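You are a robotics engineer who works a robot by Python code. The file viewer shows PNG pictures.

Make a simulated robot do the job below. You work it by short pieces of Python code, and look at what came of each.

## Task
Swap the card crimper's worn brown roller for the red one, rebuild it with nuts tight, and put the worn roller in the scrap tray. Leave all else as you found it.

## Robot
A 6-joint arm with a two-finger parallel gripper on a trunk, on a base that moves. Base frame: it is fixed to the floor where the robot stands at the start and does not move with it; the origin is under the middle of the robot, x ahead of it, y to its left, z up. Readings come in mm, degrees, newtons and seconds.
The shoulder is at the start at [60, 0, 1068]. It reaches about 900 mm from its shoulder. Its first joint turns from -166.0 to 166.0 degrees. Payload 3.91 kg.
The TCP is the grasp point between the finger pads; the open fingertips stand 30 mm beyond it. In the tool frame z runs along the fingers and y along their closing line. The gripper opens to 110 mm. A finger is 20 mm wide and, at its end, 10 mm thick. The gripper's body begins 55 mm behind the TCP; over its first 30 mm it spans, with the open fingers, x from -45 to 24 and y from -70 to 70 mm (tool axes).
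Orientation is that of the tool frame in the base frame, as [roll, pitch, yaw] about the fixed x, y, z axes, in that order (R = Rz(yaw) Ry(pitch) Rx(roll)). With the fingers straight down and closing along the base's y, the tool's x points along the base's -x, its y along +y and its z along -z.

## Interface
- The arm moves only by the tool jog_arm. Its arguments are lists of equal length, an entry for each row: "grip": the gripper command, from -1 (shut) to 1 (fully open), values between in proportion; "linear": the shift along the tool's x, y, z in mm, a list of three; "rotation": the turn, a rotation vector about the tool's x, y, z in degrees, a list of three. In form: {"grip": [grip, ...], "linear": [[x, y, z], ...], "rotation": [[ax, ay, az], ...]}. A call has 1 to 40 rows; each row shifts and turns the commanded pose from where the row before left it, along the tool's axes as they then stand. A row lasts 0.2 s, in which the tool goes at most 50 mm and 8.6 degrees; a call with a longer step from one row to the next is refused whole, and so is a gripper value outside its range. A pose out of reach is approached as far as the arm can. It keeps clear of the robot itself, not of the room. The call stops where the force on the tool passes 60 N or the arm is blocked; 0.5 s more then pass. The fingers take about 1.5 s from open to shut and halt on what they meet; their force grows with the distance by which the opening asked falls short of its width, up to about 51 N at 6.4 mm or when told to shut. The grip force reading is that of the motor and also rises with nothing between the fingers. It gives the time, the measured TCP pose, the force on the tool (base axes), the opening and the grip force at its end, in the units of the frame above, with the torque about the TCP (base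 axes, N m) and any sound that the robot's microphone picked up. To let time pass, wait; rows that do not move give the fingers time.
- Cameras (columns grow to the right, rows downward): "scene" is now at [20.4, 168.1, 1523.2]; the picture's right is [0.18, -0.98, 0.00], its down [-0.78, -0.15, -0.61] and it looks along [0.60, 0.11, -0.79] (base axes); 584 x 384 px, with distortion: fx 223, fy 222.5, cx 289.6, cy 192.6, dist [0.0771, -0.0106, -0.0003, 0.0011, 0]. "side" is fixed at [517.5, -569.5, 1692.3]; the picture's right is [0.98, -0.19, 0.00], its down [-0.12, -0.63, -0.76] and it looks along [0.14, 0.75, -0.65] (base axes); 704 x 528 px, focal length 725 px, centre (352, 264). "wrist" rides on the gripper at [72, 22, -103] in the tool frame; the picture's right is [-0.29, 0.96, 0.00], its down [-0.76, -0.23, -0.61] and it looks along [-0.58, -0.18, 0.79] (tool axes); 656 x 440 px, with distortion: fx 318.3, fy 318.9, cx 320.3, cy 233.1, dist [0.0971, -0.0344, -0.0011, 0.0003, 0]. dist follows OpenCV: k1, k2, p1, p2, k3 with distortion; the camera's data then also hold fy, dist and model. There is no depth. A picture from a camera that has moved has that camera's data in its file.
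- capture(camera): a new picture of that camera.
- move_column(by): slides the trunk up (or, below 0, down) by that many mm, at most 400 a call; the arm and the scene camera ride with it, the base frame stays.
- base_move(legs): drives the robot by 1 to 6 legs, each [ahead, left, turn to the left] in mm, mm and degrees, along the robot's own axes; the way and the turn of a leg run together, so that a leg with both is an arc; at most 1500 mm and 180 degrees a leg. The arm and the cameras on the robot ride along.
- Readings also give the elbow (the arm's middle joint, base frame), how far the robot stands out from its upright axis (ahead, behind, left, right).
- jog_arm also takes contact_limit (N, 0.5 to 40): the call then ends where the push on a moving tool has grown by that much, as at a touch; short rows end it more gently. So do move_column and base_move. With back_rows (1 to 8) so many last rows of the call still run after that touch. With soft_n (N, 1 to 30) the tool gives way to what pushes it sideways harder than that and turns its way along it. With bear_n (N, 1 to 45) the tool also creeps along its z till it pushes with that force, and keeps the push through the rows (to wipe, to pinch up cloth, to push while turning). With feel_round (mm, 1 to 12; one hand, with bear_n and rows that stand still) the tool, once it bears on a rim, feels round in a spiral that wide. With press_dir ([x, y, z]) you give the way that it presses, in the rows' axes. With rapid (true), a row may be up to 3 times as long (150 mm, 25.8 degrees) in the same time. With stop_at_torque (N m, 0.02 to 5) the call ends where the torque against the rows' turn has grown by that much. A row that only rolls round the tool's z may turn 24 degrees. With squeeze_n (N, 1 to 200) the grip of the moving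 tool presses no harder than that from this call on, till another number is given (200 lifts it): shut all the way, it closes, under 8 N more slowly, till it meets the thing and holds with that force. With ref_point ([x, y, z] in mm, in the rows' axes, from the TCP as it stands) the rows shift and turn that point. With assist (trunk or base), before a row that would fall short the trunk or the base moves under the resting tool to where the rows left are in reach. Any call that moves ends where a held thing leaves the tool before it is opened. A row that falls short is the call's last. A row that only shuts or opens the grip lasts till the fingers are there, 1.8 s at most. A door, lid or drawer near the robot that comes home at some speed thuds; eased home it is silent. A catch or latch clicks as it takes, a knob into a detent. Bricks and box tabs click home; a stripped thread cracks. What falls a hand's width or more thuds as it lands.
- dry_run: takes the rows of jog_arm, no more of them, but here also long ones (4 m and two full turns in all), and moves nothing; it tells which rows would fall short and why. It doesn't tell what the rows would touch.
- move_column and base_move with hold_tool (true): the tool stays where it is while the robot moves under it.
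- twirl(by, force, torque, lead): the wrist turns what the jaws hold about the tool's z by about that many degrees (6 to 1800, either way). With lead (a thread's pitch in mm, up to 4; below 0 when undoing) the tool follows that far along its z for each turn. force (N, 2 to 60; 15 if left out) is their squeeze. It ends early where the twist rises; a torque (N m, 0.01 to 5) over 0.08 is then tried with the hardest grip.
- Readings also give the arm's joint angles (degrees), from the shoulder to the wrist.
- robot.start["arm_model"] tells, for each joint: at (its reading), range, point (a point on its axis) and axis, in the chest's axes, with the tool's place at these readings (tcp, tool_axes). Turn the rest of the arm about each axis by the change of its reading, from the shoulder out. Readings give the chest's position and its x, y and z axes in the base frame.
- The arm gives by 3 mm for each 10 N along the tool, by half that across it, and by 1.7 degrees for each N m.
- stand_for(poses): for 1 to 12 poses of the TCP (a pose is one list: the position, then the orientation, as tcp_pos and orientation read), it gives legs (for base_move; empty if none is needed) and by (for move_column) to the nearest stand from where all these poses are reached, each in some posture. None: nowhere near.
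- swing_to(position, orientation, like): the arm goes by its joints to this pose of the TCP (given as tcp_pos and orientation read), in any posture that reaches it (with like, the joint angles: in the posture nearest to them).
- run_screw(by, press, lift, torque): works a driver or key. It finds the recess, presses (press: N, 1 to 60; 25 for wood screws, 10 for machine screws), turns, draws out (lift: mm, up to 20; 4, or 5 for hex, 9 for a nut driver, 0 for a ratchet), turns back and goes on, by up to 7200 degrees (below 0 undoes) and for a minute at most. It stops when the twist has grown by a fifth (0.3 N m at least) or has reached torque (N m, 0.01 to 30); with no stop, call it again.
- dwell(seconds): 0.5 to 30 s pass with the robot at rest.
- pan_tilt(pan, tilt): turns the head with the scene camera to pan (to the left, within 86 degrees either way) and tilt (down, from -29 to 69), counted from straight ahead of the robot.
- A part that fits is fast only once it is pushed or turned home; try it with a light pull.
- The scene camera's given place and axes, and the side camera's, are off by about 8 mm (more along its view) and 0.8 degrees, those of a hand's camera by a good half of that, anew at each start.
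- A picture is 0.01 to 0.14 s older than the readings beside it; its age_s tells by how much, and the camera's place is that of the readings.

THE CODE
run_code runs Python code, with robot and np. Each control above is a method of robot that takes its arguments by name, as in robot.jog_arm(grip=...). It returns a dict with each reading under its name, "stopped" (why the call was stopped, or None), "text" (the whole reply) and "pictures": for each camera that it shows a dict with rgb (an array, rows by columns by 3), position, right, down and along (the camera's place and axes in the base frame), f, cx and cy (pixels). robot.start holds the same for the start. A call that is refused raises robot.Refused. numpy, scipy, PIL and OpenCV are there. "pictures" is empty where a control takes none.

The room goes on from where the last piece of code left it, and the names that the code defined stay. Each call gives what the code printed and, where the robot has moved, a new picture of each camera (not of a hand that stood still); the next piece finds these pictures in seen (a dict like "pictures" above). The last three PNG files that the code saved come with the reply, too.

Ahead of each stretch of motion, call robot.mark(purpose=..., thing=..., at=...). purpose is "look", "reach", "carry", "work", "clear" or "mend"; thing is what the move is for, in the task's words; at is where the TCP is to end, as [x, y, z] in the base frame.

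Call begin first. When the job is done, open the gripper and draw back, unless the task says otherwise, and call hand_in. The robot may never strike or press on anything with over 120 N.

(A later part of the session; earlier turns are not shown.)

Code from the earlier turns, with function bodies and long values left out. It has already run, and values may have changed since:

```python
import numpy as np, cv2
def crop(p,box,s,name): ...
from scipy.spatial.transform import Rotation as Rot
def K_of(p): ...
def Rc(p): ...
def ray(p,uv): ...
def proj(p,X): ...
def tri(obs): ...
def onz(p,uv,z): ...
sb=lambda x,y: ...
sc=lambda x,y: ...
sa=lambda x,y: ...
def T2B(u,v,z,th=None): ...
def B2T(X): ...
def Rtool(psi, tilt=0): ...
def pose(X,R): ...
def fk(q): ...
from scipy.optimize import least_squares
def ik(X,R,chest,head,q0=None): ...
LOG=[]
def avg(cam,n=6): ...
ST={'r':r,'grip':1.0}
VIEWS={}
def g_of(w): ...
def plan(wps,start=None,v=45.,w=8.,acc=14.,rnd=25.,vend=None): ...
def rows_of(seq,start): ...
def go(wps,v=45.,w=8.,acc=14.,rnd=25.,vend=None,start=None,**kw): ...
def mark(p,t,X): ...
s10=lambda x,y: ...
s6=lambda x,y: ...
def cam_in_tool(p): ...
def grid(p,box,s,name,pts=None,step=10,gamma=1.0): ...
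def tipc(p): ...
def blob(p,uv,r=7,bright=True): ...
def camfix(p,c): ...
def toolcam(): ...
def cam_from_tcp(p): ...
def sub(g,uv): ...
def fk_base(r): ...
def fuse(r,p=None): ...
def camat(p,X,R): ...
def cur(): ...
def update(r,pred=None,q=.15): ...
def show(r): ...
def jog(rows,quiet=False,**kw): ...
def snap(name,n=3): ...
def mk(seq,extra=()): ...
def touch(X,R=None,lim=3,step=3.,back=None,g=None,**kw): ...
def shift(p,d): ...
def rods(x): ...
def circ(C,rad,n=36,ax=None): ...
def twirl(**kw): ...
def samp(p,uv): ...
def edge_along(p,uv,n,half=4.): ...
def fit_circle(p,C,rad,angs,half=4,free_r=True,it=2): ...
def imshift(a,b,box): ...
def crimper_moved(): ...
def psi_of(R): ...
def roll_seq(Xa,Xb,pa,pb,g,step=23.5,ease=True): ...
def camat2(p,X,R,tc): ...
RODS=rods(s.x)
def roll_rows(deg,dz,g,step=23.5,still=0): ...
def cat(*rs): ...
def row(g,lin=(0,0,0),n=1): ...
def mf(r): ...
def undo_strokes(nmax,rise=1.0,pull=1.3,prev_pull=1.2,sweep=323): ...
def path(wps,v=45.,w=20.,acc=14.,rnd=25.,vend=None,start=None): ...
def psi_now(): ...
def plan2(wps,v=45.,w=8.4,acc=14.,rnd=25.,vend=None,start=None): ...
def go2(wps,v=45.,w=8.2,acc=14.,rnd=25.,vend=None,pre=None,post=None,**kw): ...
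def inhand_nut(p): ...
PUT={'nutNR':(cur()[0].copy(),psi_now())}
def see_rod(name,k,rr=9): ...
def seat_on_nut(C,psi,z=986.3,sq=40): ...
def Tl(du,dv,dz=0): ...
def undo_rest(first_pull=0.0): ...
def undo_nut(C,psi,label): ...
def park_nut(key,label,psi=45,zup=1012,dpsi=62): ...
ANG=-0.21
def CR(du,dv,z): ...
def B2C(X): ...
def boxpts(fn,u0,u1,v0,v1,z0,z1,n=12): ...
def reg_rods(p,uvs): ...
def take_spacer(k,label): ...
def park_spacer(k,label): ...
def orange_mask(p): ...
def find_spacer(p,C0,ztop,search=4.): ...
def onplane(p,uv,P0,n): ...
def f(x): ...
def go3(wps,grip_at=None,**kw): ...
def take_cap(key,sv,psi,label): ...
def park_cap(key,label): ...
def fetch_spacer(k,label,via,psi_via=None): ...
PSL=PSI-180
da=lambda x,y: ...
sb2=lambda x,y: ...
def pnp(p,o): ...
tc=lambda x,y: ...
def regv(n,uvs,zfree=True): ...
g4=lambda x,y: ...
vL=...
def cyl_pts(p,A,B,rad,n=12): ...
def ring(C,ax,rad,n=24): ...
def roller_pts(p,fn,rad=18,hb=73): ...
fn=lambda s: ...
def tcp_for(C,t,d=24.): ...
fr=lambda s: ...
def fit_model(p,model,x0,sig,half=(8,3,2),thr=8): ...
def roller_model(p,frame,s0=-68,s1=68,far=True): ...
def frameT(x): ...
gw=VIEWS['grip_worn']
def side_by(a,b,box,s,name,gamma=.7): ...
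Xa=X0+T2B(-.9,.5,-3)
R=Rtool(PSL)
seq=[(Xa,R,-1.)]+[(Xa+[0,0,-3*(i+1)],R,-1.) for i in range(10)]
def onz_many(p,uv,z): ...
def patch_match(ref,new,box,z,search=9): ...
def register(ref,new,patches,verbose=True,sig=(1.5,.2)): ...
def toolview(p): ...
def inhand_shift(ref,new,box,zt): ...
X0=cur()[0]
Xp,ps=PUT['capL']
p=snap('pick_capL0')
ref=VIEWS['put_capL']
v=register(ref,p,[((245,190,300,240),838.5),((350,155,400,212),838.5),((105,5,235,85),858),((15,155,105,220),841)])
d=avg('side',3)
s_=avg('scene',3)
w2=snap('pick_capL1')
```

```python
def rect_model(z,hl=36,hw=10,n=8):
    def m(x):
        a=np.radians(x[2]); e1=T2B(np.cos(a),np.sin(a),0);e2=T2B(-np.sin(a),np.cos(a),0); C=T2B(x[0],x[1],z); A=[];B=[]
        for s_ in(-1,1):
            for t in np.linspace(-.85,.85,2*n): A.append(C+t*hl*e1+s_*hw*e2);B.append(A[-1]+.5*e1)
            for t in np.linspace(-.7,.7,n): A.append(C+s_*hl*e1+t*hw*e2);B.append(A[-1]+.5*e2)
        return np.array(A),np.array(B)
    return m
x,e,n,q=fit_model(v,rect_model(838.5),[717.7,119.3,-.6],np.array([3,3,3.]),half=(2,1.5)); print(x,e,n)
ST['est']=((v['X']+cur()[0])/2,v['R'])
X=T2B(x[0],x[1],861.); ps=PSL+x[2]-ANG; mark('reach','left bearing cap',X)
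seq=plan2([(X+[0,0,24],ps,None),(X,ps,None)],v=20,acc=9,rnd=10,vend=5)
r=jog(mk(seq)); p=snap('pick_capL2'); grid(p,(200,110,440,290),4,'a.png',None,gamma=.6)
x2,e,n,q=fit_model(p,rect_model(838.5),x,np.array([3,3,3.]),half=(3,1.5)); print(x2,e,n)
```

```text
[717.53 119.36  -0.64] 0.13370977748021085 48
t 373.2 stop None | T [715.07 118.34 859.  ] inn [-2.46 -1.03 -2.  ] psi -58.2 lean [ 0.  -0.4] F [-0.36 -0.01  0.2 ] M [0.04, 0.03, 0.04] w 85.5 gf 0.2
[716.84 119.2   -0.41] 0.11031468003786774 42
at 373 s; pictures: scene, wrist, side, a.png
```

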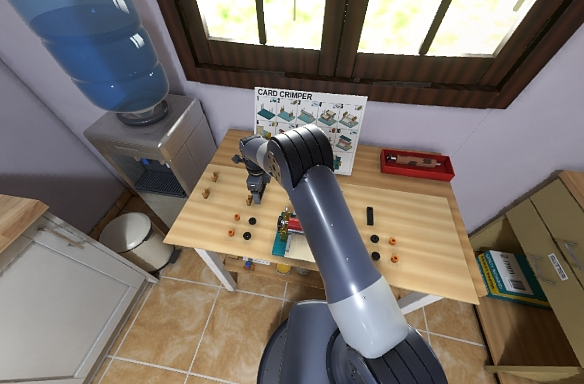

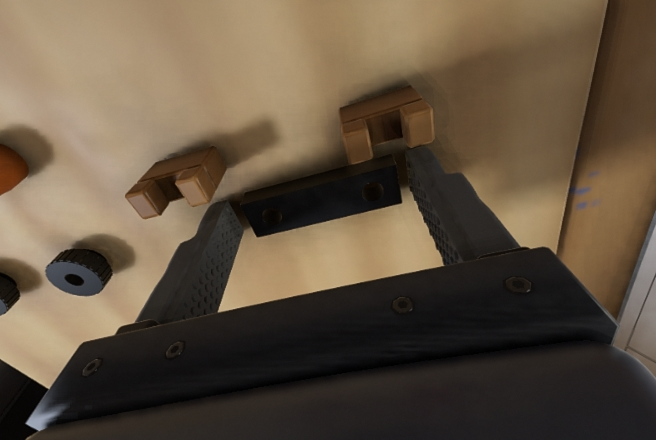

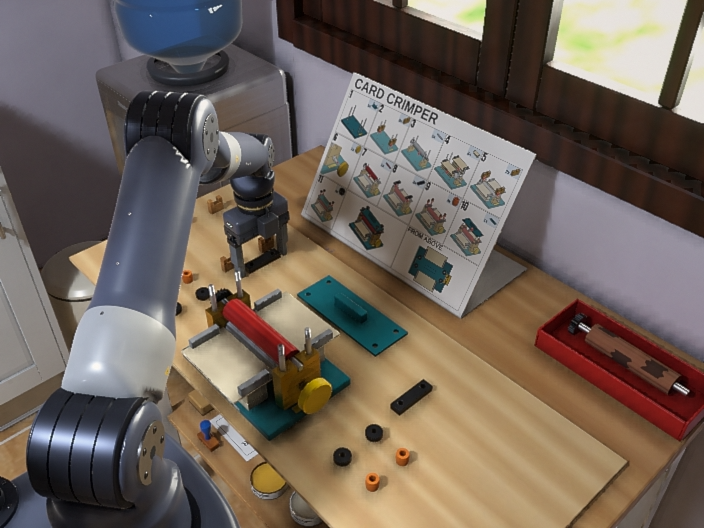

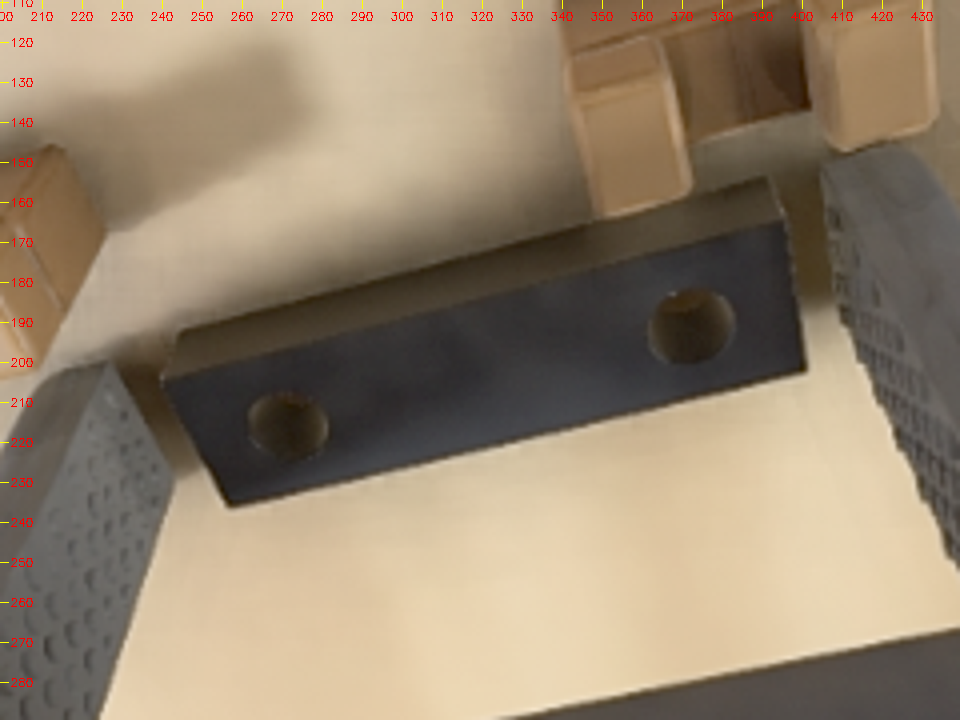

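```python
r=jog(cat(row(g_of(80),Tl(1.4,.6,1.0)),row(-1.),row(-1.,n=2)),squeeze_n=20); p=snap('hold2_capL')
ok=69<r['width']<75
def cap_to_rods(key,sv,psi,label):
    X0=cur()[0]; Xn=CR(0,sv,1003); mark('carry',label,CR(0,sv,949.5))
    r=go2([(X0+[0,0,150],None,None),(Xn+[0,0,25],psi,None),(Xn,psi,None)],rnd=45,acc=11,vend=6)
    p=snap('hov2_'+key); ref=VIEWS['up_'+key]
    for b in[((236,195,295,242)),((345,152,400,208))]: print('in hand',inhand_shift(ref,p,b,22.5))
    side_by(ref,p,(200,90,440,250),4,'a.png',gamma=.6); return p,ref
if ok: p,ref=cap_to_rods('capL',85,PSL,'left bearing cap')
```

```text
t 374.7 stop None | T [717.21 119.09 860.37] inn [0.74 0.16 0.37] psi -58.7 lean [-0.35 -0.16] F [-0.14 -0.03 -0.3 ] M [0.01, 0.01, -0.03] w 71.7 gf 18.8
    ['mean force: [-0.38, -0.15, 0.34]']
t 377.4 stop None | T [ 558.92  -11.75 1002.23] inn [-0.72 -1.36 -0.9 ] psi -58.2 lean [ 0.2  -0.06] F [-0.76  0.48 -0.2 ] M [0.02, -0.02, -0.01] w 71.7 gf 18.7
in hand (array([ 0.42, -0.13,  0.  ]), 0.9552891254425049)
in hand (array([ 0.48, -0.06,  0.  ]), 0.9141106605529785)
at 377 s; pictures: scene, wrist, side, a.png
```

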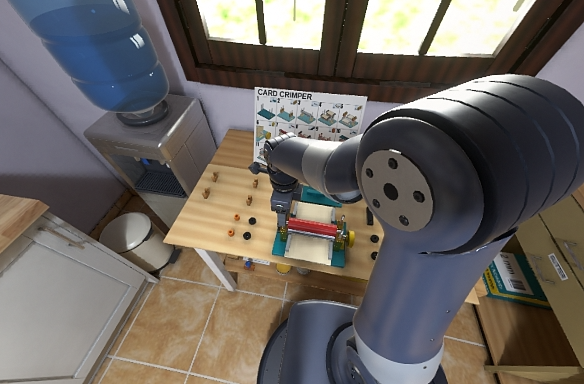

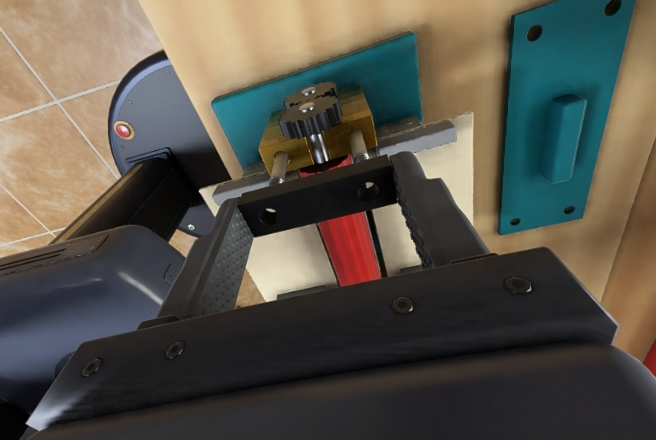

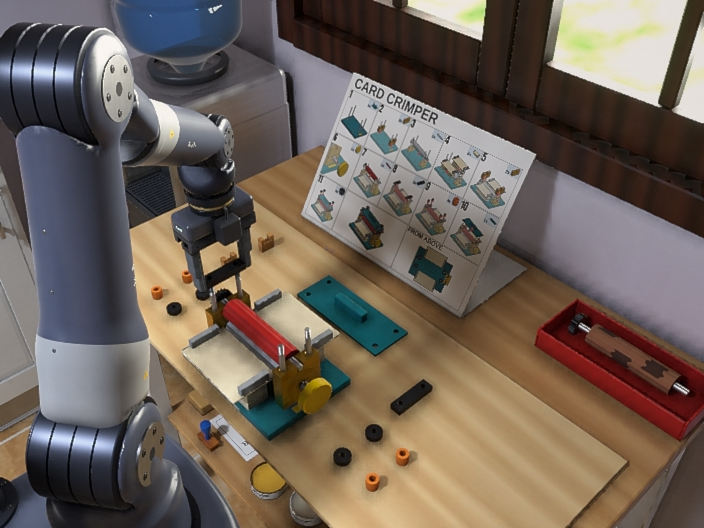

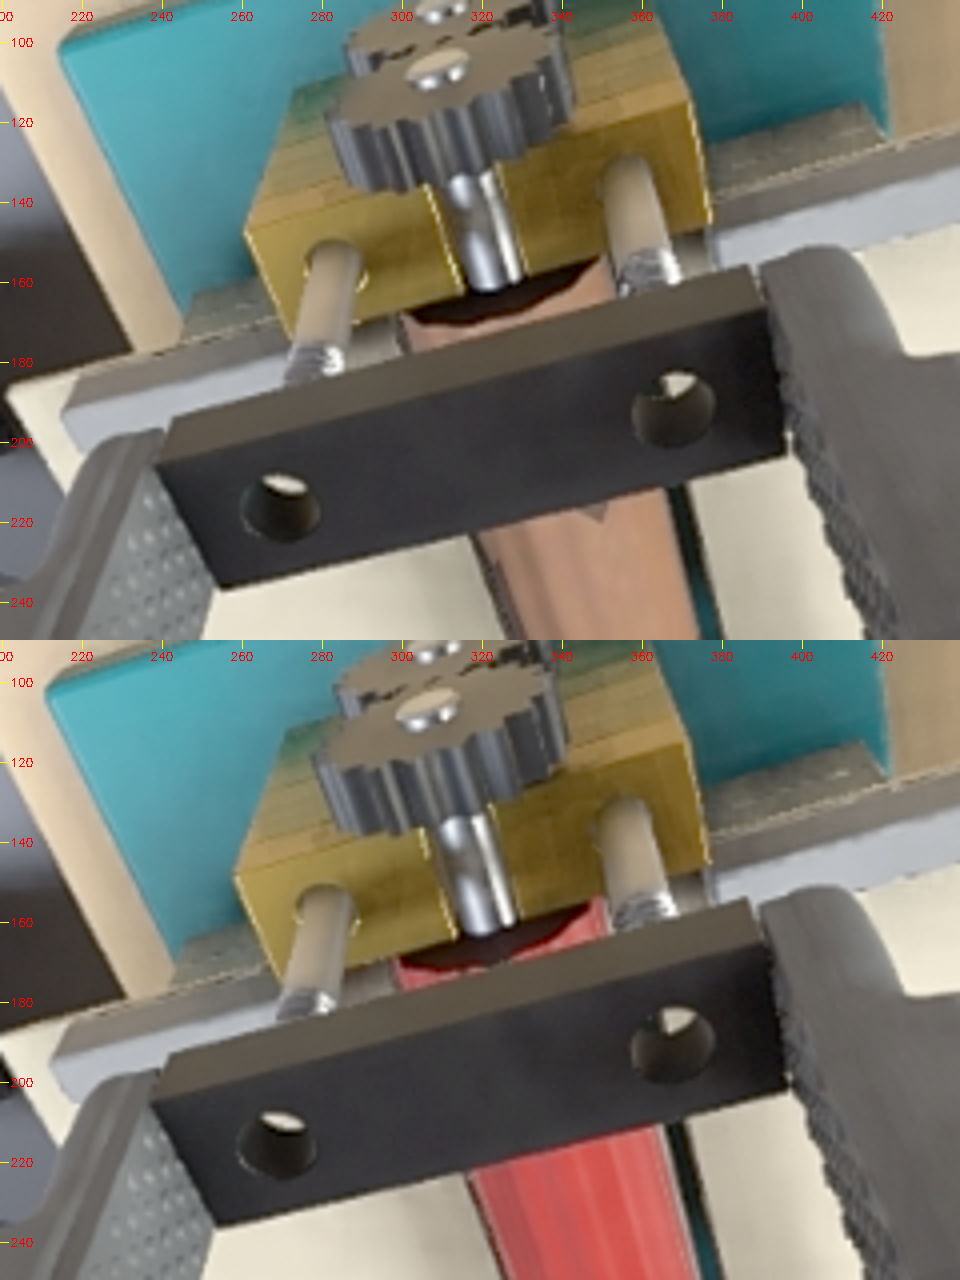

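```python
def reg_fix(n,uvs):
    v=VIEWS[n]; offs=[onz(v,uv,RODS[k][2])-RODS[k] for k,uv in uvs.items()]; q=camat(v,v['X']-np.mean(offs,0),v['R']); return q
HL=reg_fix('hov_capL',{'NL':(271.6,199.7),'FL':(363.2,175.6)}); HR=reg_fix('hov_capR',{'NR':(364.5,174.6),'FR':(273.3,198.4)})
PATC=[((200,85,245,125),842.6),((392,22,435,62),842.6),((425,108,480,145),895),((192,175,235,197),893),((380,120,425,150),895)]
def cap_holes(p,zt):
    tv=toolview(p); H=[]
    for uv in[(269.5,216.5),(368,191)]:
        C=onz(tv,uv,-zt); C,rad,e=fit_circle(tv,C,4.7,np.r_[np.arange(-120,121,10)],half=3); H.append((np.array([C[0],-C[1],zt]),rad,e))
    return H
def cap_error(p,refv,keys,zt):
    v=register(refv,p,PATC); H=cap_holes(p,zt); print([(h[0],round(h[1],2),round(h[2],2)) for h in H])
    E=[RODS[k]-(v['X']+v['R'].apply(h[0])) for k,h in zip(keys,H)]; print('rod minus hole',[B2T(e) for e in E],'tool',B2T(v['X'])); return v,E
v,E=cap_error(p,HL,('NL','FL'),22.)
v2=register(ref,p,PATC); print(B2T(v2['X']-ref['X']))
gl=register(HL,VIEWS['grip_capL'],PATC); ul=register(HL,ref,PATC); print(B2T(gl['X']),B2T(ul['X']),B2T(vL['X']))
```

```text
reg [0.62 0.14 1.08] [ 0.03  0.03 -0.03] cc [0.99, 0.96, 0.94, 0.99, 0.86] res 0.26340556696470685
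[(array([ -0.03, -24.32,  22.  ]), np.float64(4.42), 0.16), (array([ 0.07, 23.95, 22.  ]), np.float64(4.77), 0.09)]
rod minus hole [array([  0.2 ,   1.  , -15.98]), array([  0.  ,   0.93, -16.14])] tool [ 559.54  -11.61 1003.32]
reg [0.57 0.52 0.1 ] [ 0.05 -0.02 -0.05] cc [0.99, 0.96, 0.97, 0.98, 0.98] res 0.23818255923981724
[ 0.42 -1.38 -4.09]
reg [0.69 0.95 1.35] [-0.61  0.08  0.12] cc [0.95, 0.93, 0.64, 0.66, 0.15] res 0.7913425133652369
reg [ 0.24 -0.4   0.93] [-0.05  0.09  0.02] cc [0.99, 0.97, 0.95, 0.98, 0.87] res 0.20494929923177096
[560.29  -9.53 950.65] [ 559.31  -10.25 1007.36] [559.4  -10.18 950.39]
at 377 s; pictures: none, as the robot has not moved
```

```python
def slide_down(v,e,zend,psi,lim=5,first=(2,2.5,2.5,3),step=5.,g=-1.):
    ST['est']=(v['X'],cur()[1]); X=v['X'].copy(); X[:2]+=e[:2]; R=Rtool(psi); seq=[]
    for s_ in first: X=X-[0,0,s_]; seq.append((X,R,g))
    while X[2]>zend+1e-6:
        X=X-[0,0,min(step if X[2]-zend>14 else 2.5,X[2]-zend)]; seq.append((X,R,g))
    return jog(mk(seq),contact_limit=lim)
r=slide_down(v,np.mean(E,0)*.9,944,PSL)
p=snap('seat_capL'); side_by(VIEWS['grip_capL'],p,(200,110,440,290),3.5,'a.png',gamma=.6)
```

```text
t 379.6 stop stopped in row 8: the force on the tool changed by as much as was asked; the commanded pose now lies on the row's line, as far along as the tool got | T [558.9  -10.41 981.4 ] inn None psi -58.2 lean [ 0.31 -0.17] F [ 1.12 -2.35  0.7 ] M [-0.04, -0.01, 0.01] w 71.7 gf 19.1
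    ["stopped in row 8: the force on the tool changed by as much as was asked; the commanded pose now lies on the row's line, as far along as the tool got"]
at 380 s; pictures: scene, wrist, side, a.png
```

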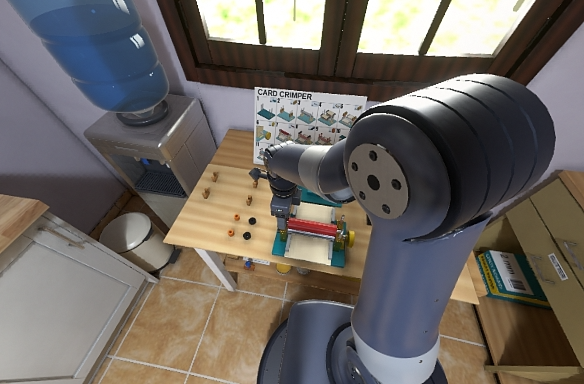

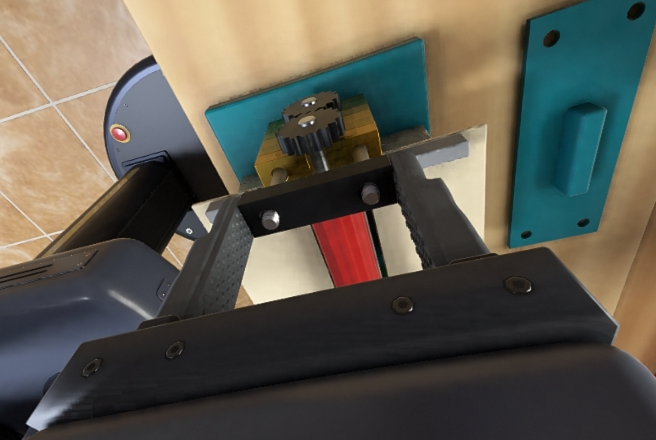

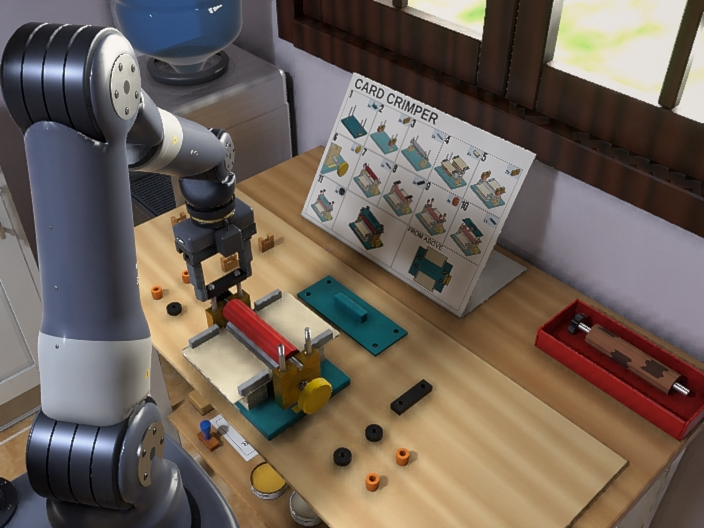

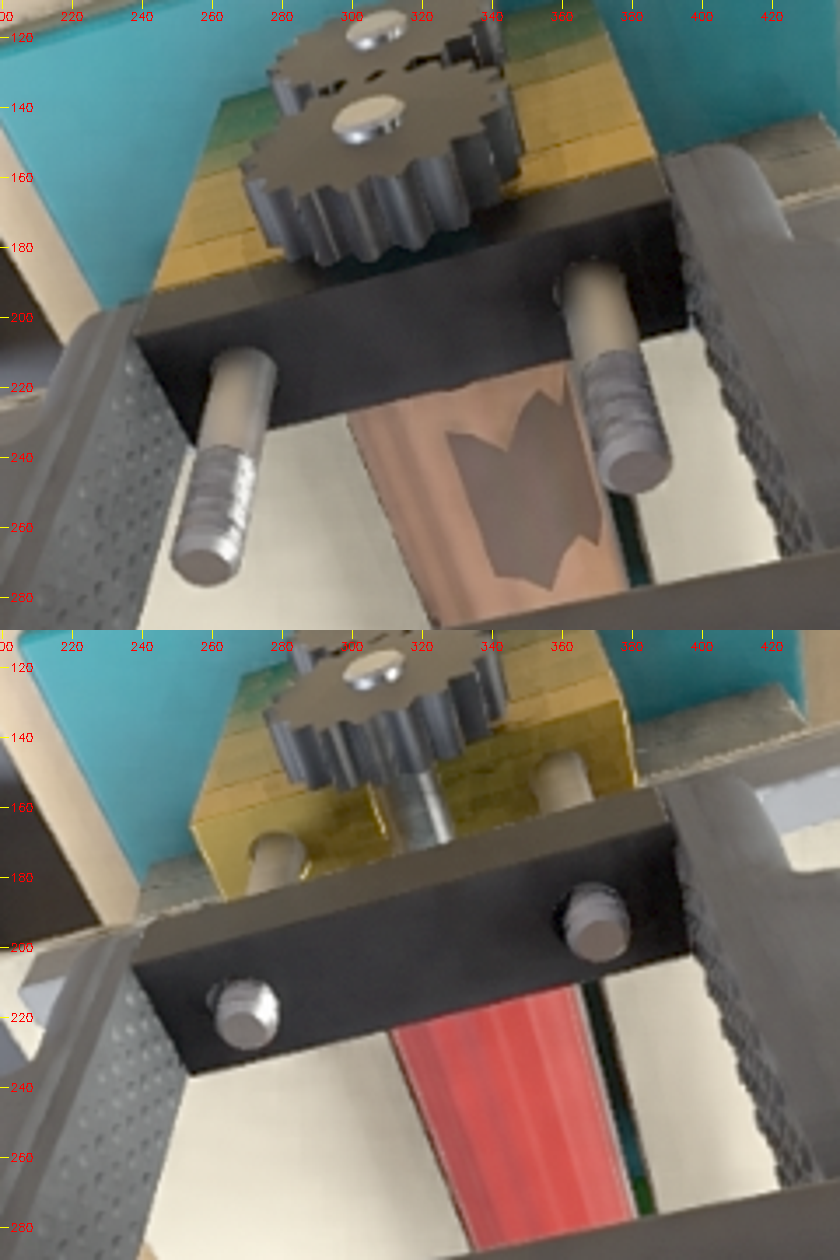

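```python
def slide_more(e,zend,psi,lim=8):
    return slide_down({'X':cur()[0]},e,zend,psi,lim,first=(1.5,3))
r=slide_more(T2B(.7,-.9,0),944,PSL)
p=snap('seat_capL'); side_by(VIEWS['grip_capL'],p,(200,110,440,290),3.5,'a.png',gamma=.6)
```

```text
t 380.7 stop stopped in row 3: the force on the tool changed by as much as was asked; the commanded pose now lies on the row's line, as far along as the tool got | T [559.07 -11.16 980.88] inn None psi -57.8 lean [-0.36  0.22] F [ 0.   0.  -0.2] M [0.05, -0.01, -0.01] w 71.7 gf 19.1
    ["stopped in row 3: the force on the tool changed by as much as was asked; the commanded pose now lies on the row's line, as far along as the tool got"]
at 381 s; pictures: scene, wrist, side, a.png
```

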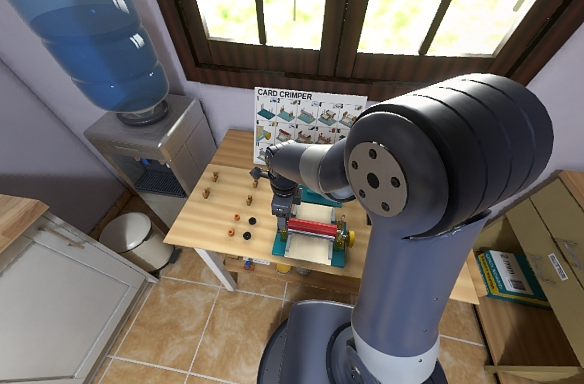

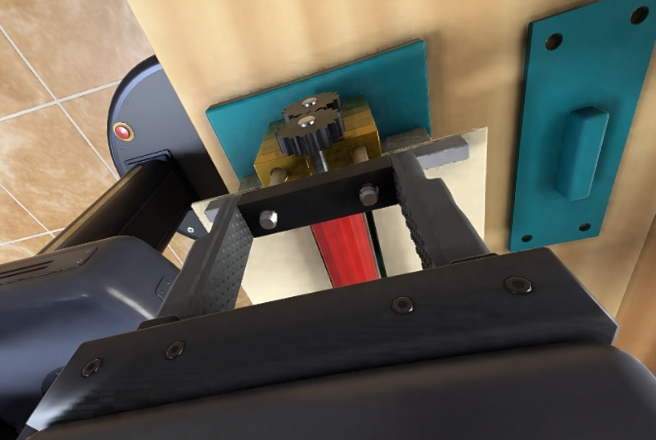

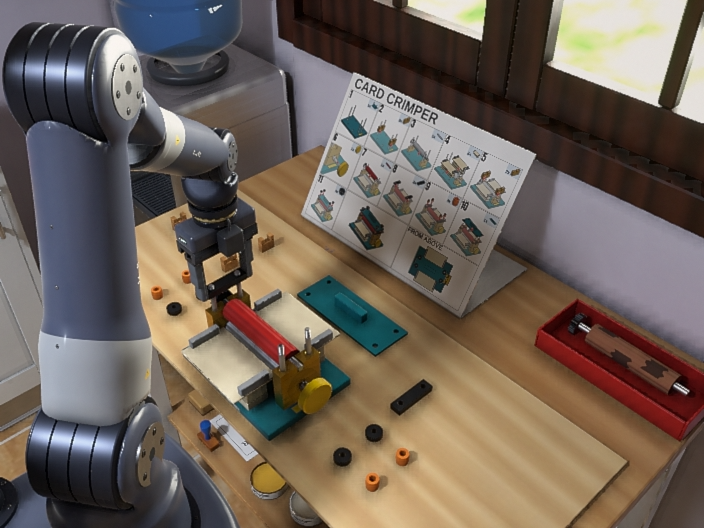

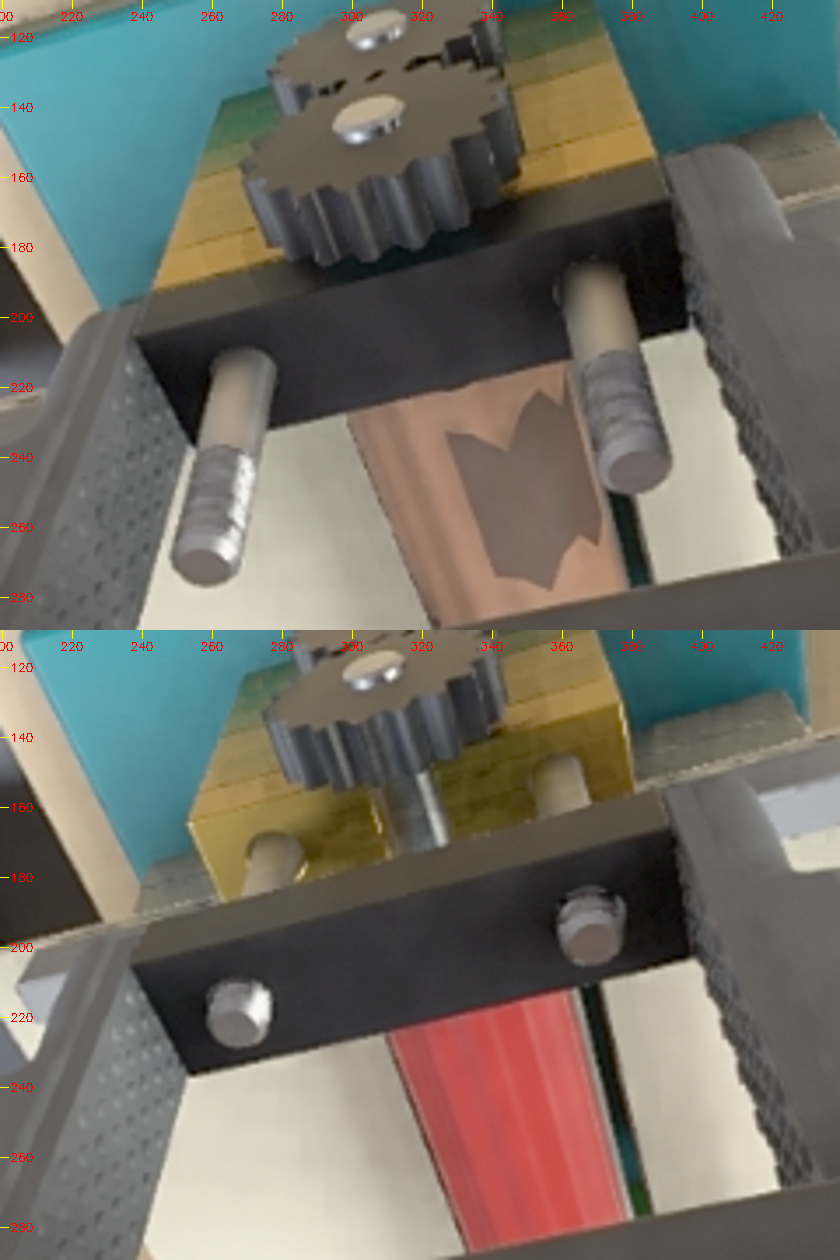

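```python
grid(p,(250,175,390,240),9,'a.png',None,gamma=.5)
v=register(HL,p,PATC); print(B2T(v['X']),np.degrees(B2T(v['R'].apply([0,0,1]))[:2]),psi_of(v['R']))
tv=toolview(p)
for k,uv,h in(('NL',(267.3,222.6),np.array([0,-24.1,22.])),('FL',(368.3,198),np.array([0.05,23.9,22.]))):
    for zt in(15,16,17):
        X=onz(tv,uv,-zt); print(k,zt,X[0],-X[1])
    print(k,'rod in tool',v['R'].inv().apply(RODS[k]-v['X']))
print(inhand_shift(VIEWS['hov2_capL'],p,(236,195,258,242),22),inhand_shift(VIEWS['hov2_capL'],p,(380,152,400,208),22))
crop(VIEWS['grip_capL'],(240,200,400,285),8,'b.png')
```

```text
reg [0.29 0.65 1.81] [ 0.06 -0.17  0.04] cc [0.98, 0.96, 0.89, 0.88, 0.58] res 9.711641538658116
[559.37 -10.51 982.69] [-0.18  0.18] -57.73486025928405
NL 15 1.4592420799862253 -23.520414596626402
NL 16 0.8398607483696026 -23.917461010630525
NL 17 0.22047941675296556 -24.314507424634648
NL rod in tool [  0.03 -23.82  17.51]
FL 15 1.1341006733919414 23.610697385421943
FL 16 0.5120102385300953 23.60635102693513
FL 17 -0.1100801963317366 23.602004668448316
FL rod in tool [-0.37 24.25 17.36]
(array([-0.08, -0.17,  0.  ]), 0.9135186672210693) (array([-0.54,  0.21,  0.  ]), 0.8814619183540344)
at 381 s; pictures: a.png, b.png
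```

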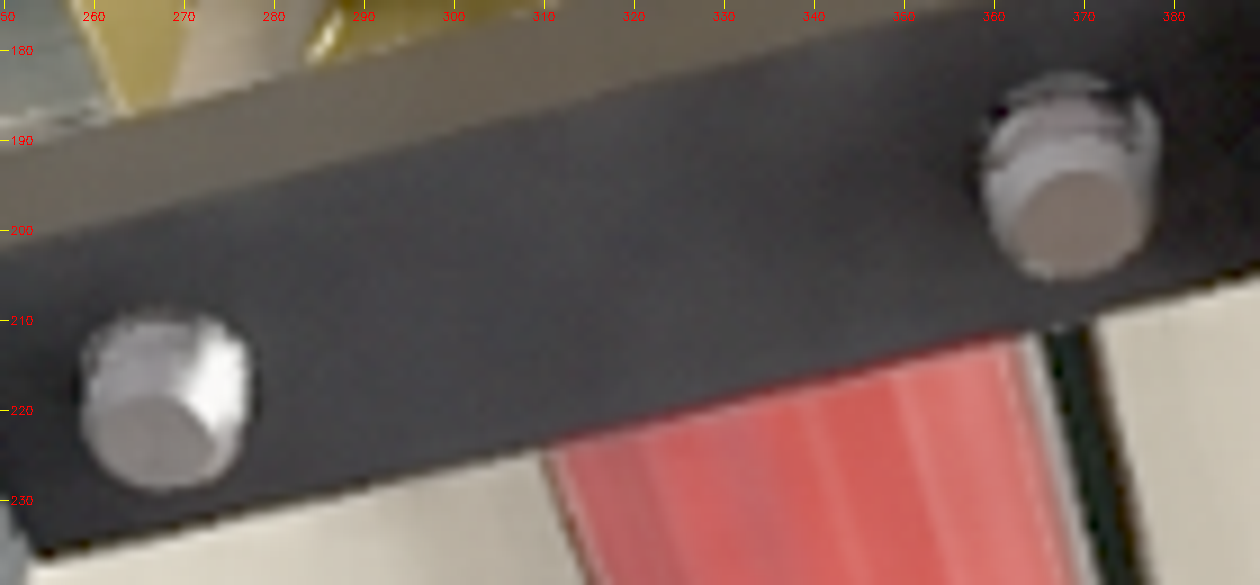

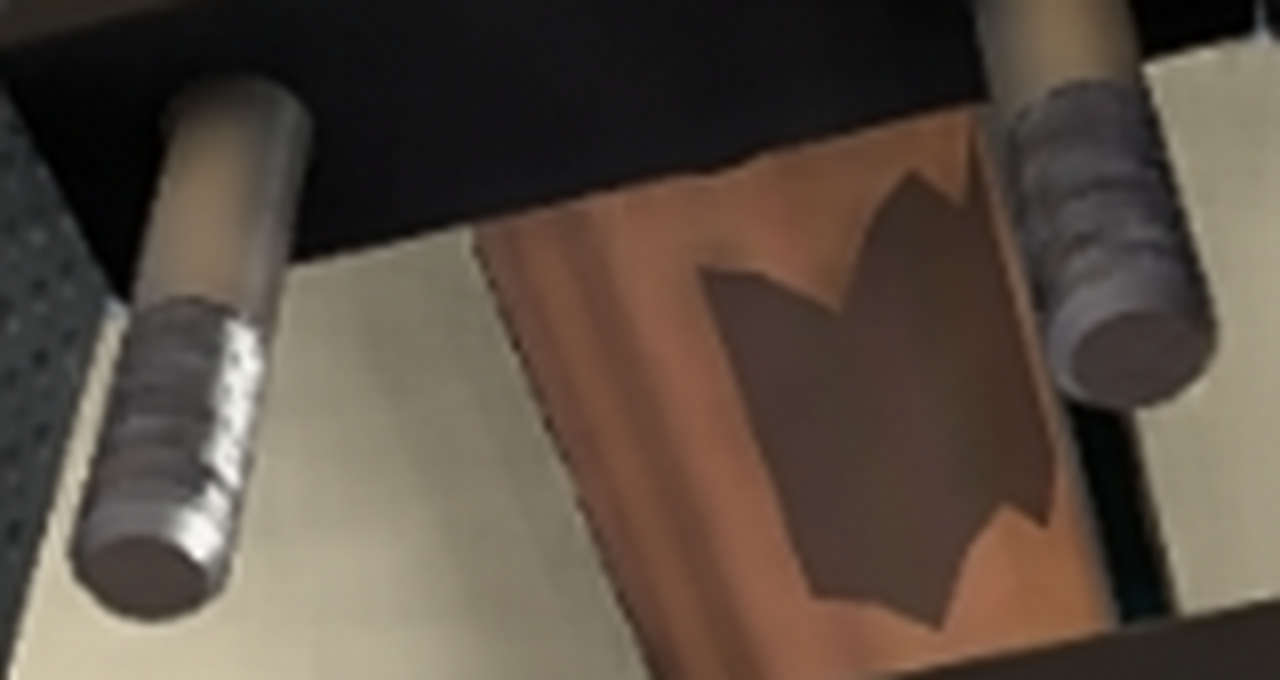

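```python
X=cur()[0]+T2B(-.15,0,.5); R=Rtool(PSL); seq=[(X,R,-1.)]
for s_ in[1,1.5,2,3,5,5,5,4,2.5,2.5,2.5,2.5]: X=X-[0,0,s_]; seq.append((X,R,-1.))
r=jog(mk(seq),contact_limit=8)
p=snap('seat_capL'); side_by(VIEWS['grip_capL'],p,(200,110,440,290),3.5,'a.png',gamma=.6)
```

```text
t 383.6 stop None | T [559.72 -10.75 948.35] inn [0.79 0.4  3.47] psi -58.1 lean [-0.16  0.22] F [ 1.05 -0.77  6.4 ] M [-0.13, 0.11, 0.02] w 71.7 gf 19.0
at 384 s; pictures: scene, wrist, side, a.png
```

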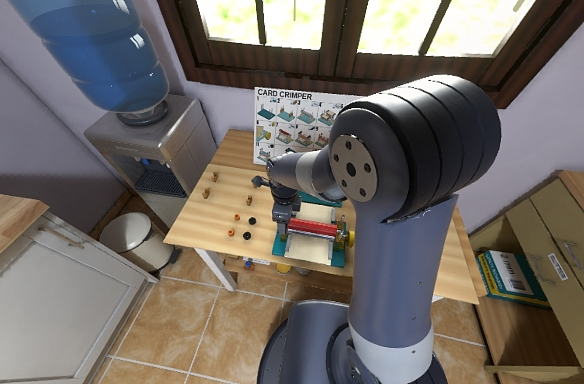

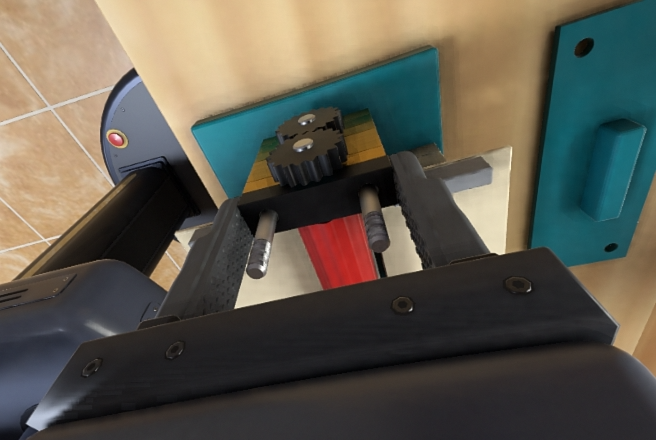

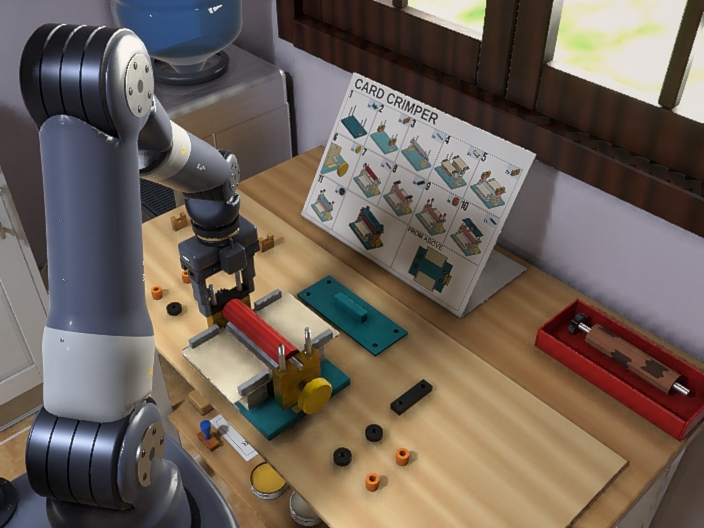

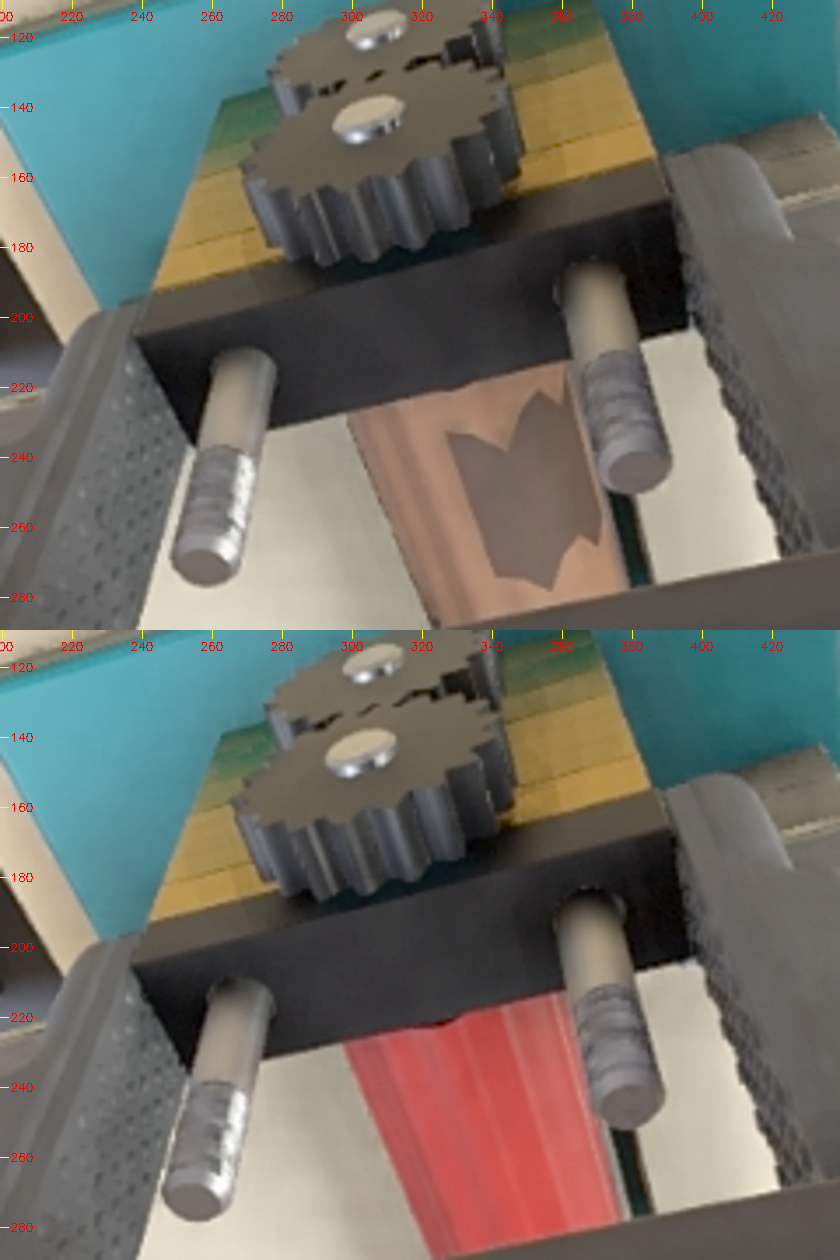

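```python
X0=cur()[0]; mark('clear','left bearing cap',X0+[0,0,60])
r=jog(row(g_of(85)),quiet=True); ST['est']=(cur()[0],cur()[1]); X0=cur()[0]; p=snap('rel_capL')
Xp,ps=PUT['capR']; mark('reach','right bearing cap',Xp)
r=go2([(X0+[0,0,72],None,None),(Xp+T2B(-15,25,150),PSL,None),(Xp+[0,0,80],PSL,None),(Xp+[0,0,28],PSL,None)],rnd=35,vend=6)
p=snap('pick_capR0'); c=B2T(Xp)
x,e,n,q=fit_model(p,rect_model(838.5),[c[0],c[1],ANG],np.array([3,3,3.]),half=(4,2,1.5)); print(x,e,n)
grid(p,(200,90,440,270),4,'a.png',proj(p,rect_model(838.5)(x)[0]),gamma=.6)
```

```text
t 388.2 stop None | T [ 684.84 -298.    888.65] inn [-0.17 -3.37 -0.75] psi -58.2 lean [ 0.29 -0.24] F [ 0.14  0.03 -0.8 ] M [0.03, 0.0, 0.0] w 85.8 gf 0.0
[ 685.75 -294.52   -0.24] 0.13229425048845286 46
at 388 s; pictures: scene, wrist, side, a.png
```

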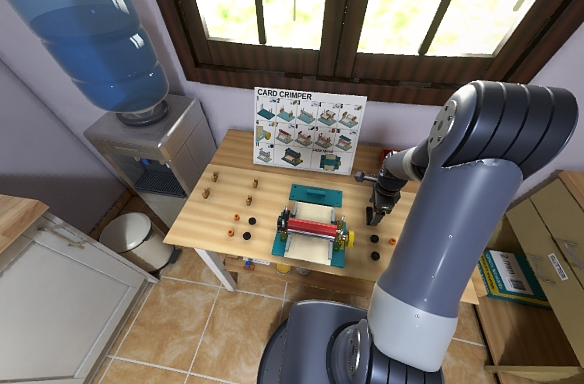

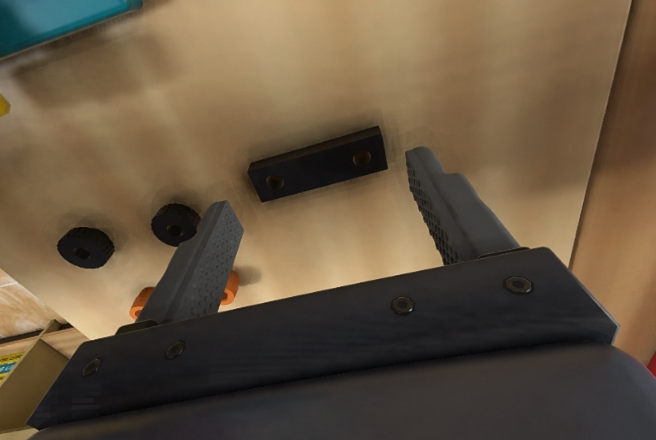

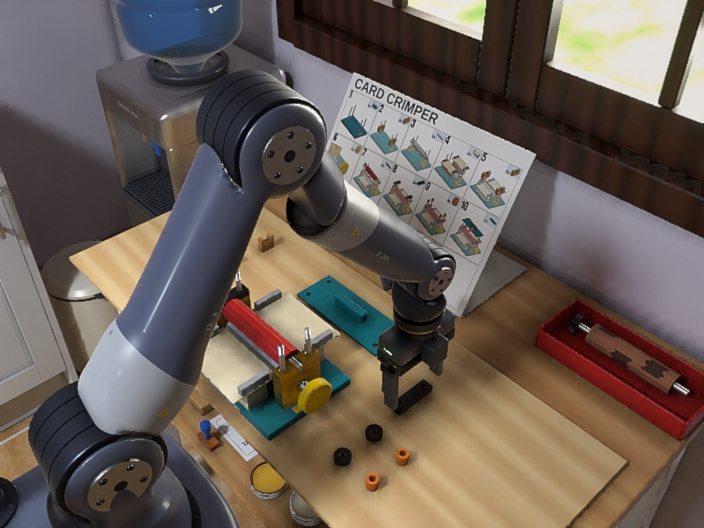

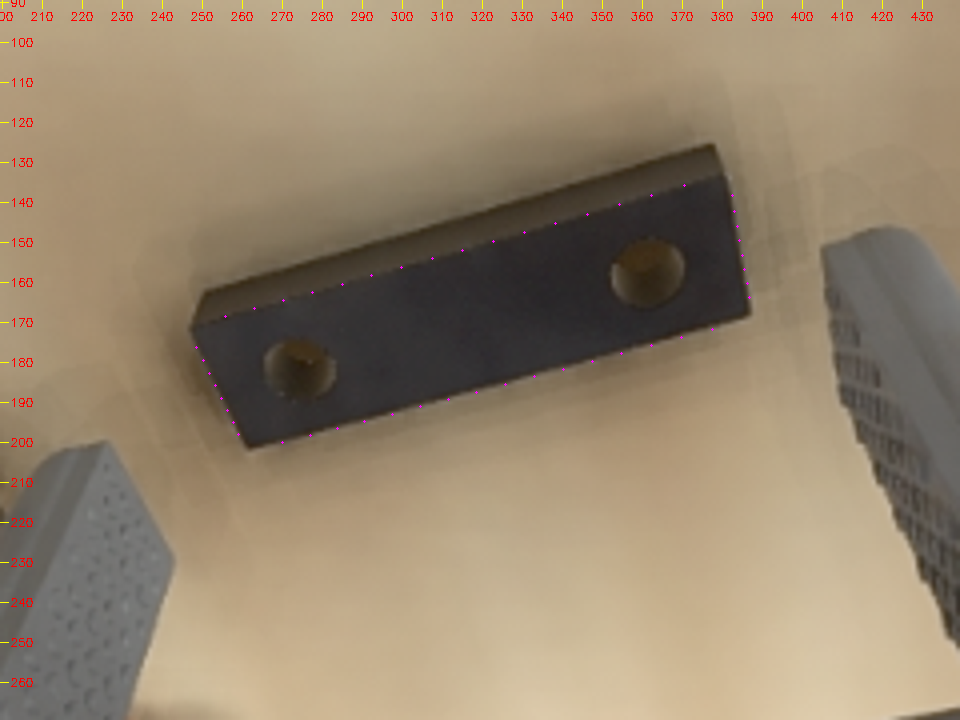

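```python
ST['est']=(cur()[0]-.6*T2B(*ST['inn']),cur()[1])
X=T2B(x[0]-.3,x[1],861.); mark('reach','right bearing cap',X)
seq=plan2([(X,PSL,None)],v=14,acc=7,vend=4)
r=jog(cat(mk(seq),row(-1.),row(-1.,n=2)),squeeze_n=20); p=snap('hold2_capR'); ZCAP=cur()[0][2]-838.5
if 69<r['width']<75 and not r['stopped']:
    X0=cur()[0]; Xn=CR(0,-85,1026); mark('carry','right bearing cap',CR(0,-85,949.5))
    r=go2([(X0+[0,0,160],None,None),(Xn+[0,0,22],PSL,None),(Xn,PSL,None)],rnd=45,acc=11,vend=5,post=row(-1.,n=2))
    p=snap('hov2_capR0'); print(cap_holes(p,ZCAP))
    pts=np.vstack([boxpts(CR,-36,36,-95,-75,917,917,15)]+[circ(RODS[k],3.1,12) for k in('NR','FR')])
    grid(p,(220,100,420,250),6,'a.png',proj(p,pts),gamma=.6)
```

```text
t 391.3 stop None | T [ 685.16 -294.14  861.08] inn [-0.53  0.71  0.16] psi -58.4 lean [-0.05 -0.08] F [0.63 0.43 1.3 ] M [-0.01, -0.01, 0.04] w 71.3 gf 19.4
    ['mean force: [0.43, 0.36, 1.83]']
t 394.2 stop None | T [ 557.83 -179.98 1025.47] inn [-1.32  0.75 -0.64] psi -58.5 lean [0.06 0.17] F [-0.2   1.19 -0.5 ] M [0.0, -0.02, -0.01] w 71.3 gf 19.9
    ['mean force: [0.16, 0.16, 0.03]']
[(array([ -1.39, -24.45,  22.58]), np.float64(4.293460668520253), 0.2595971036962825), (array([-1.19, 24.06, 22.58]), np.float64(4.71688918971254), 0.11803123010110017)]
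at 394 s; pictures: scene, wrist, side, a.png
```

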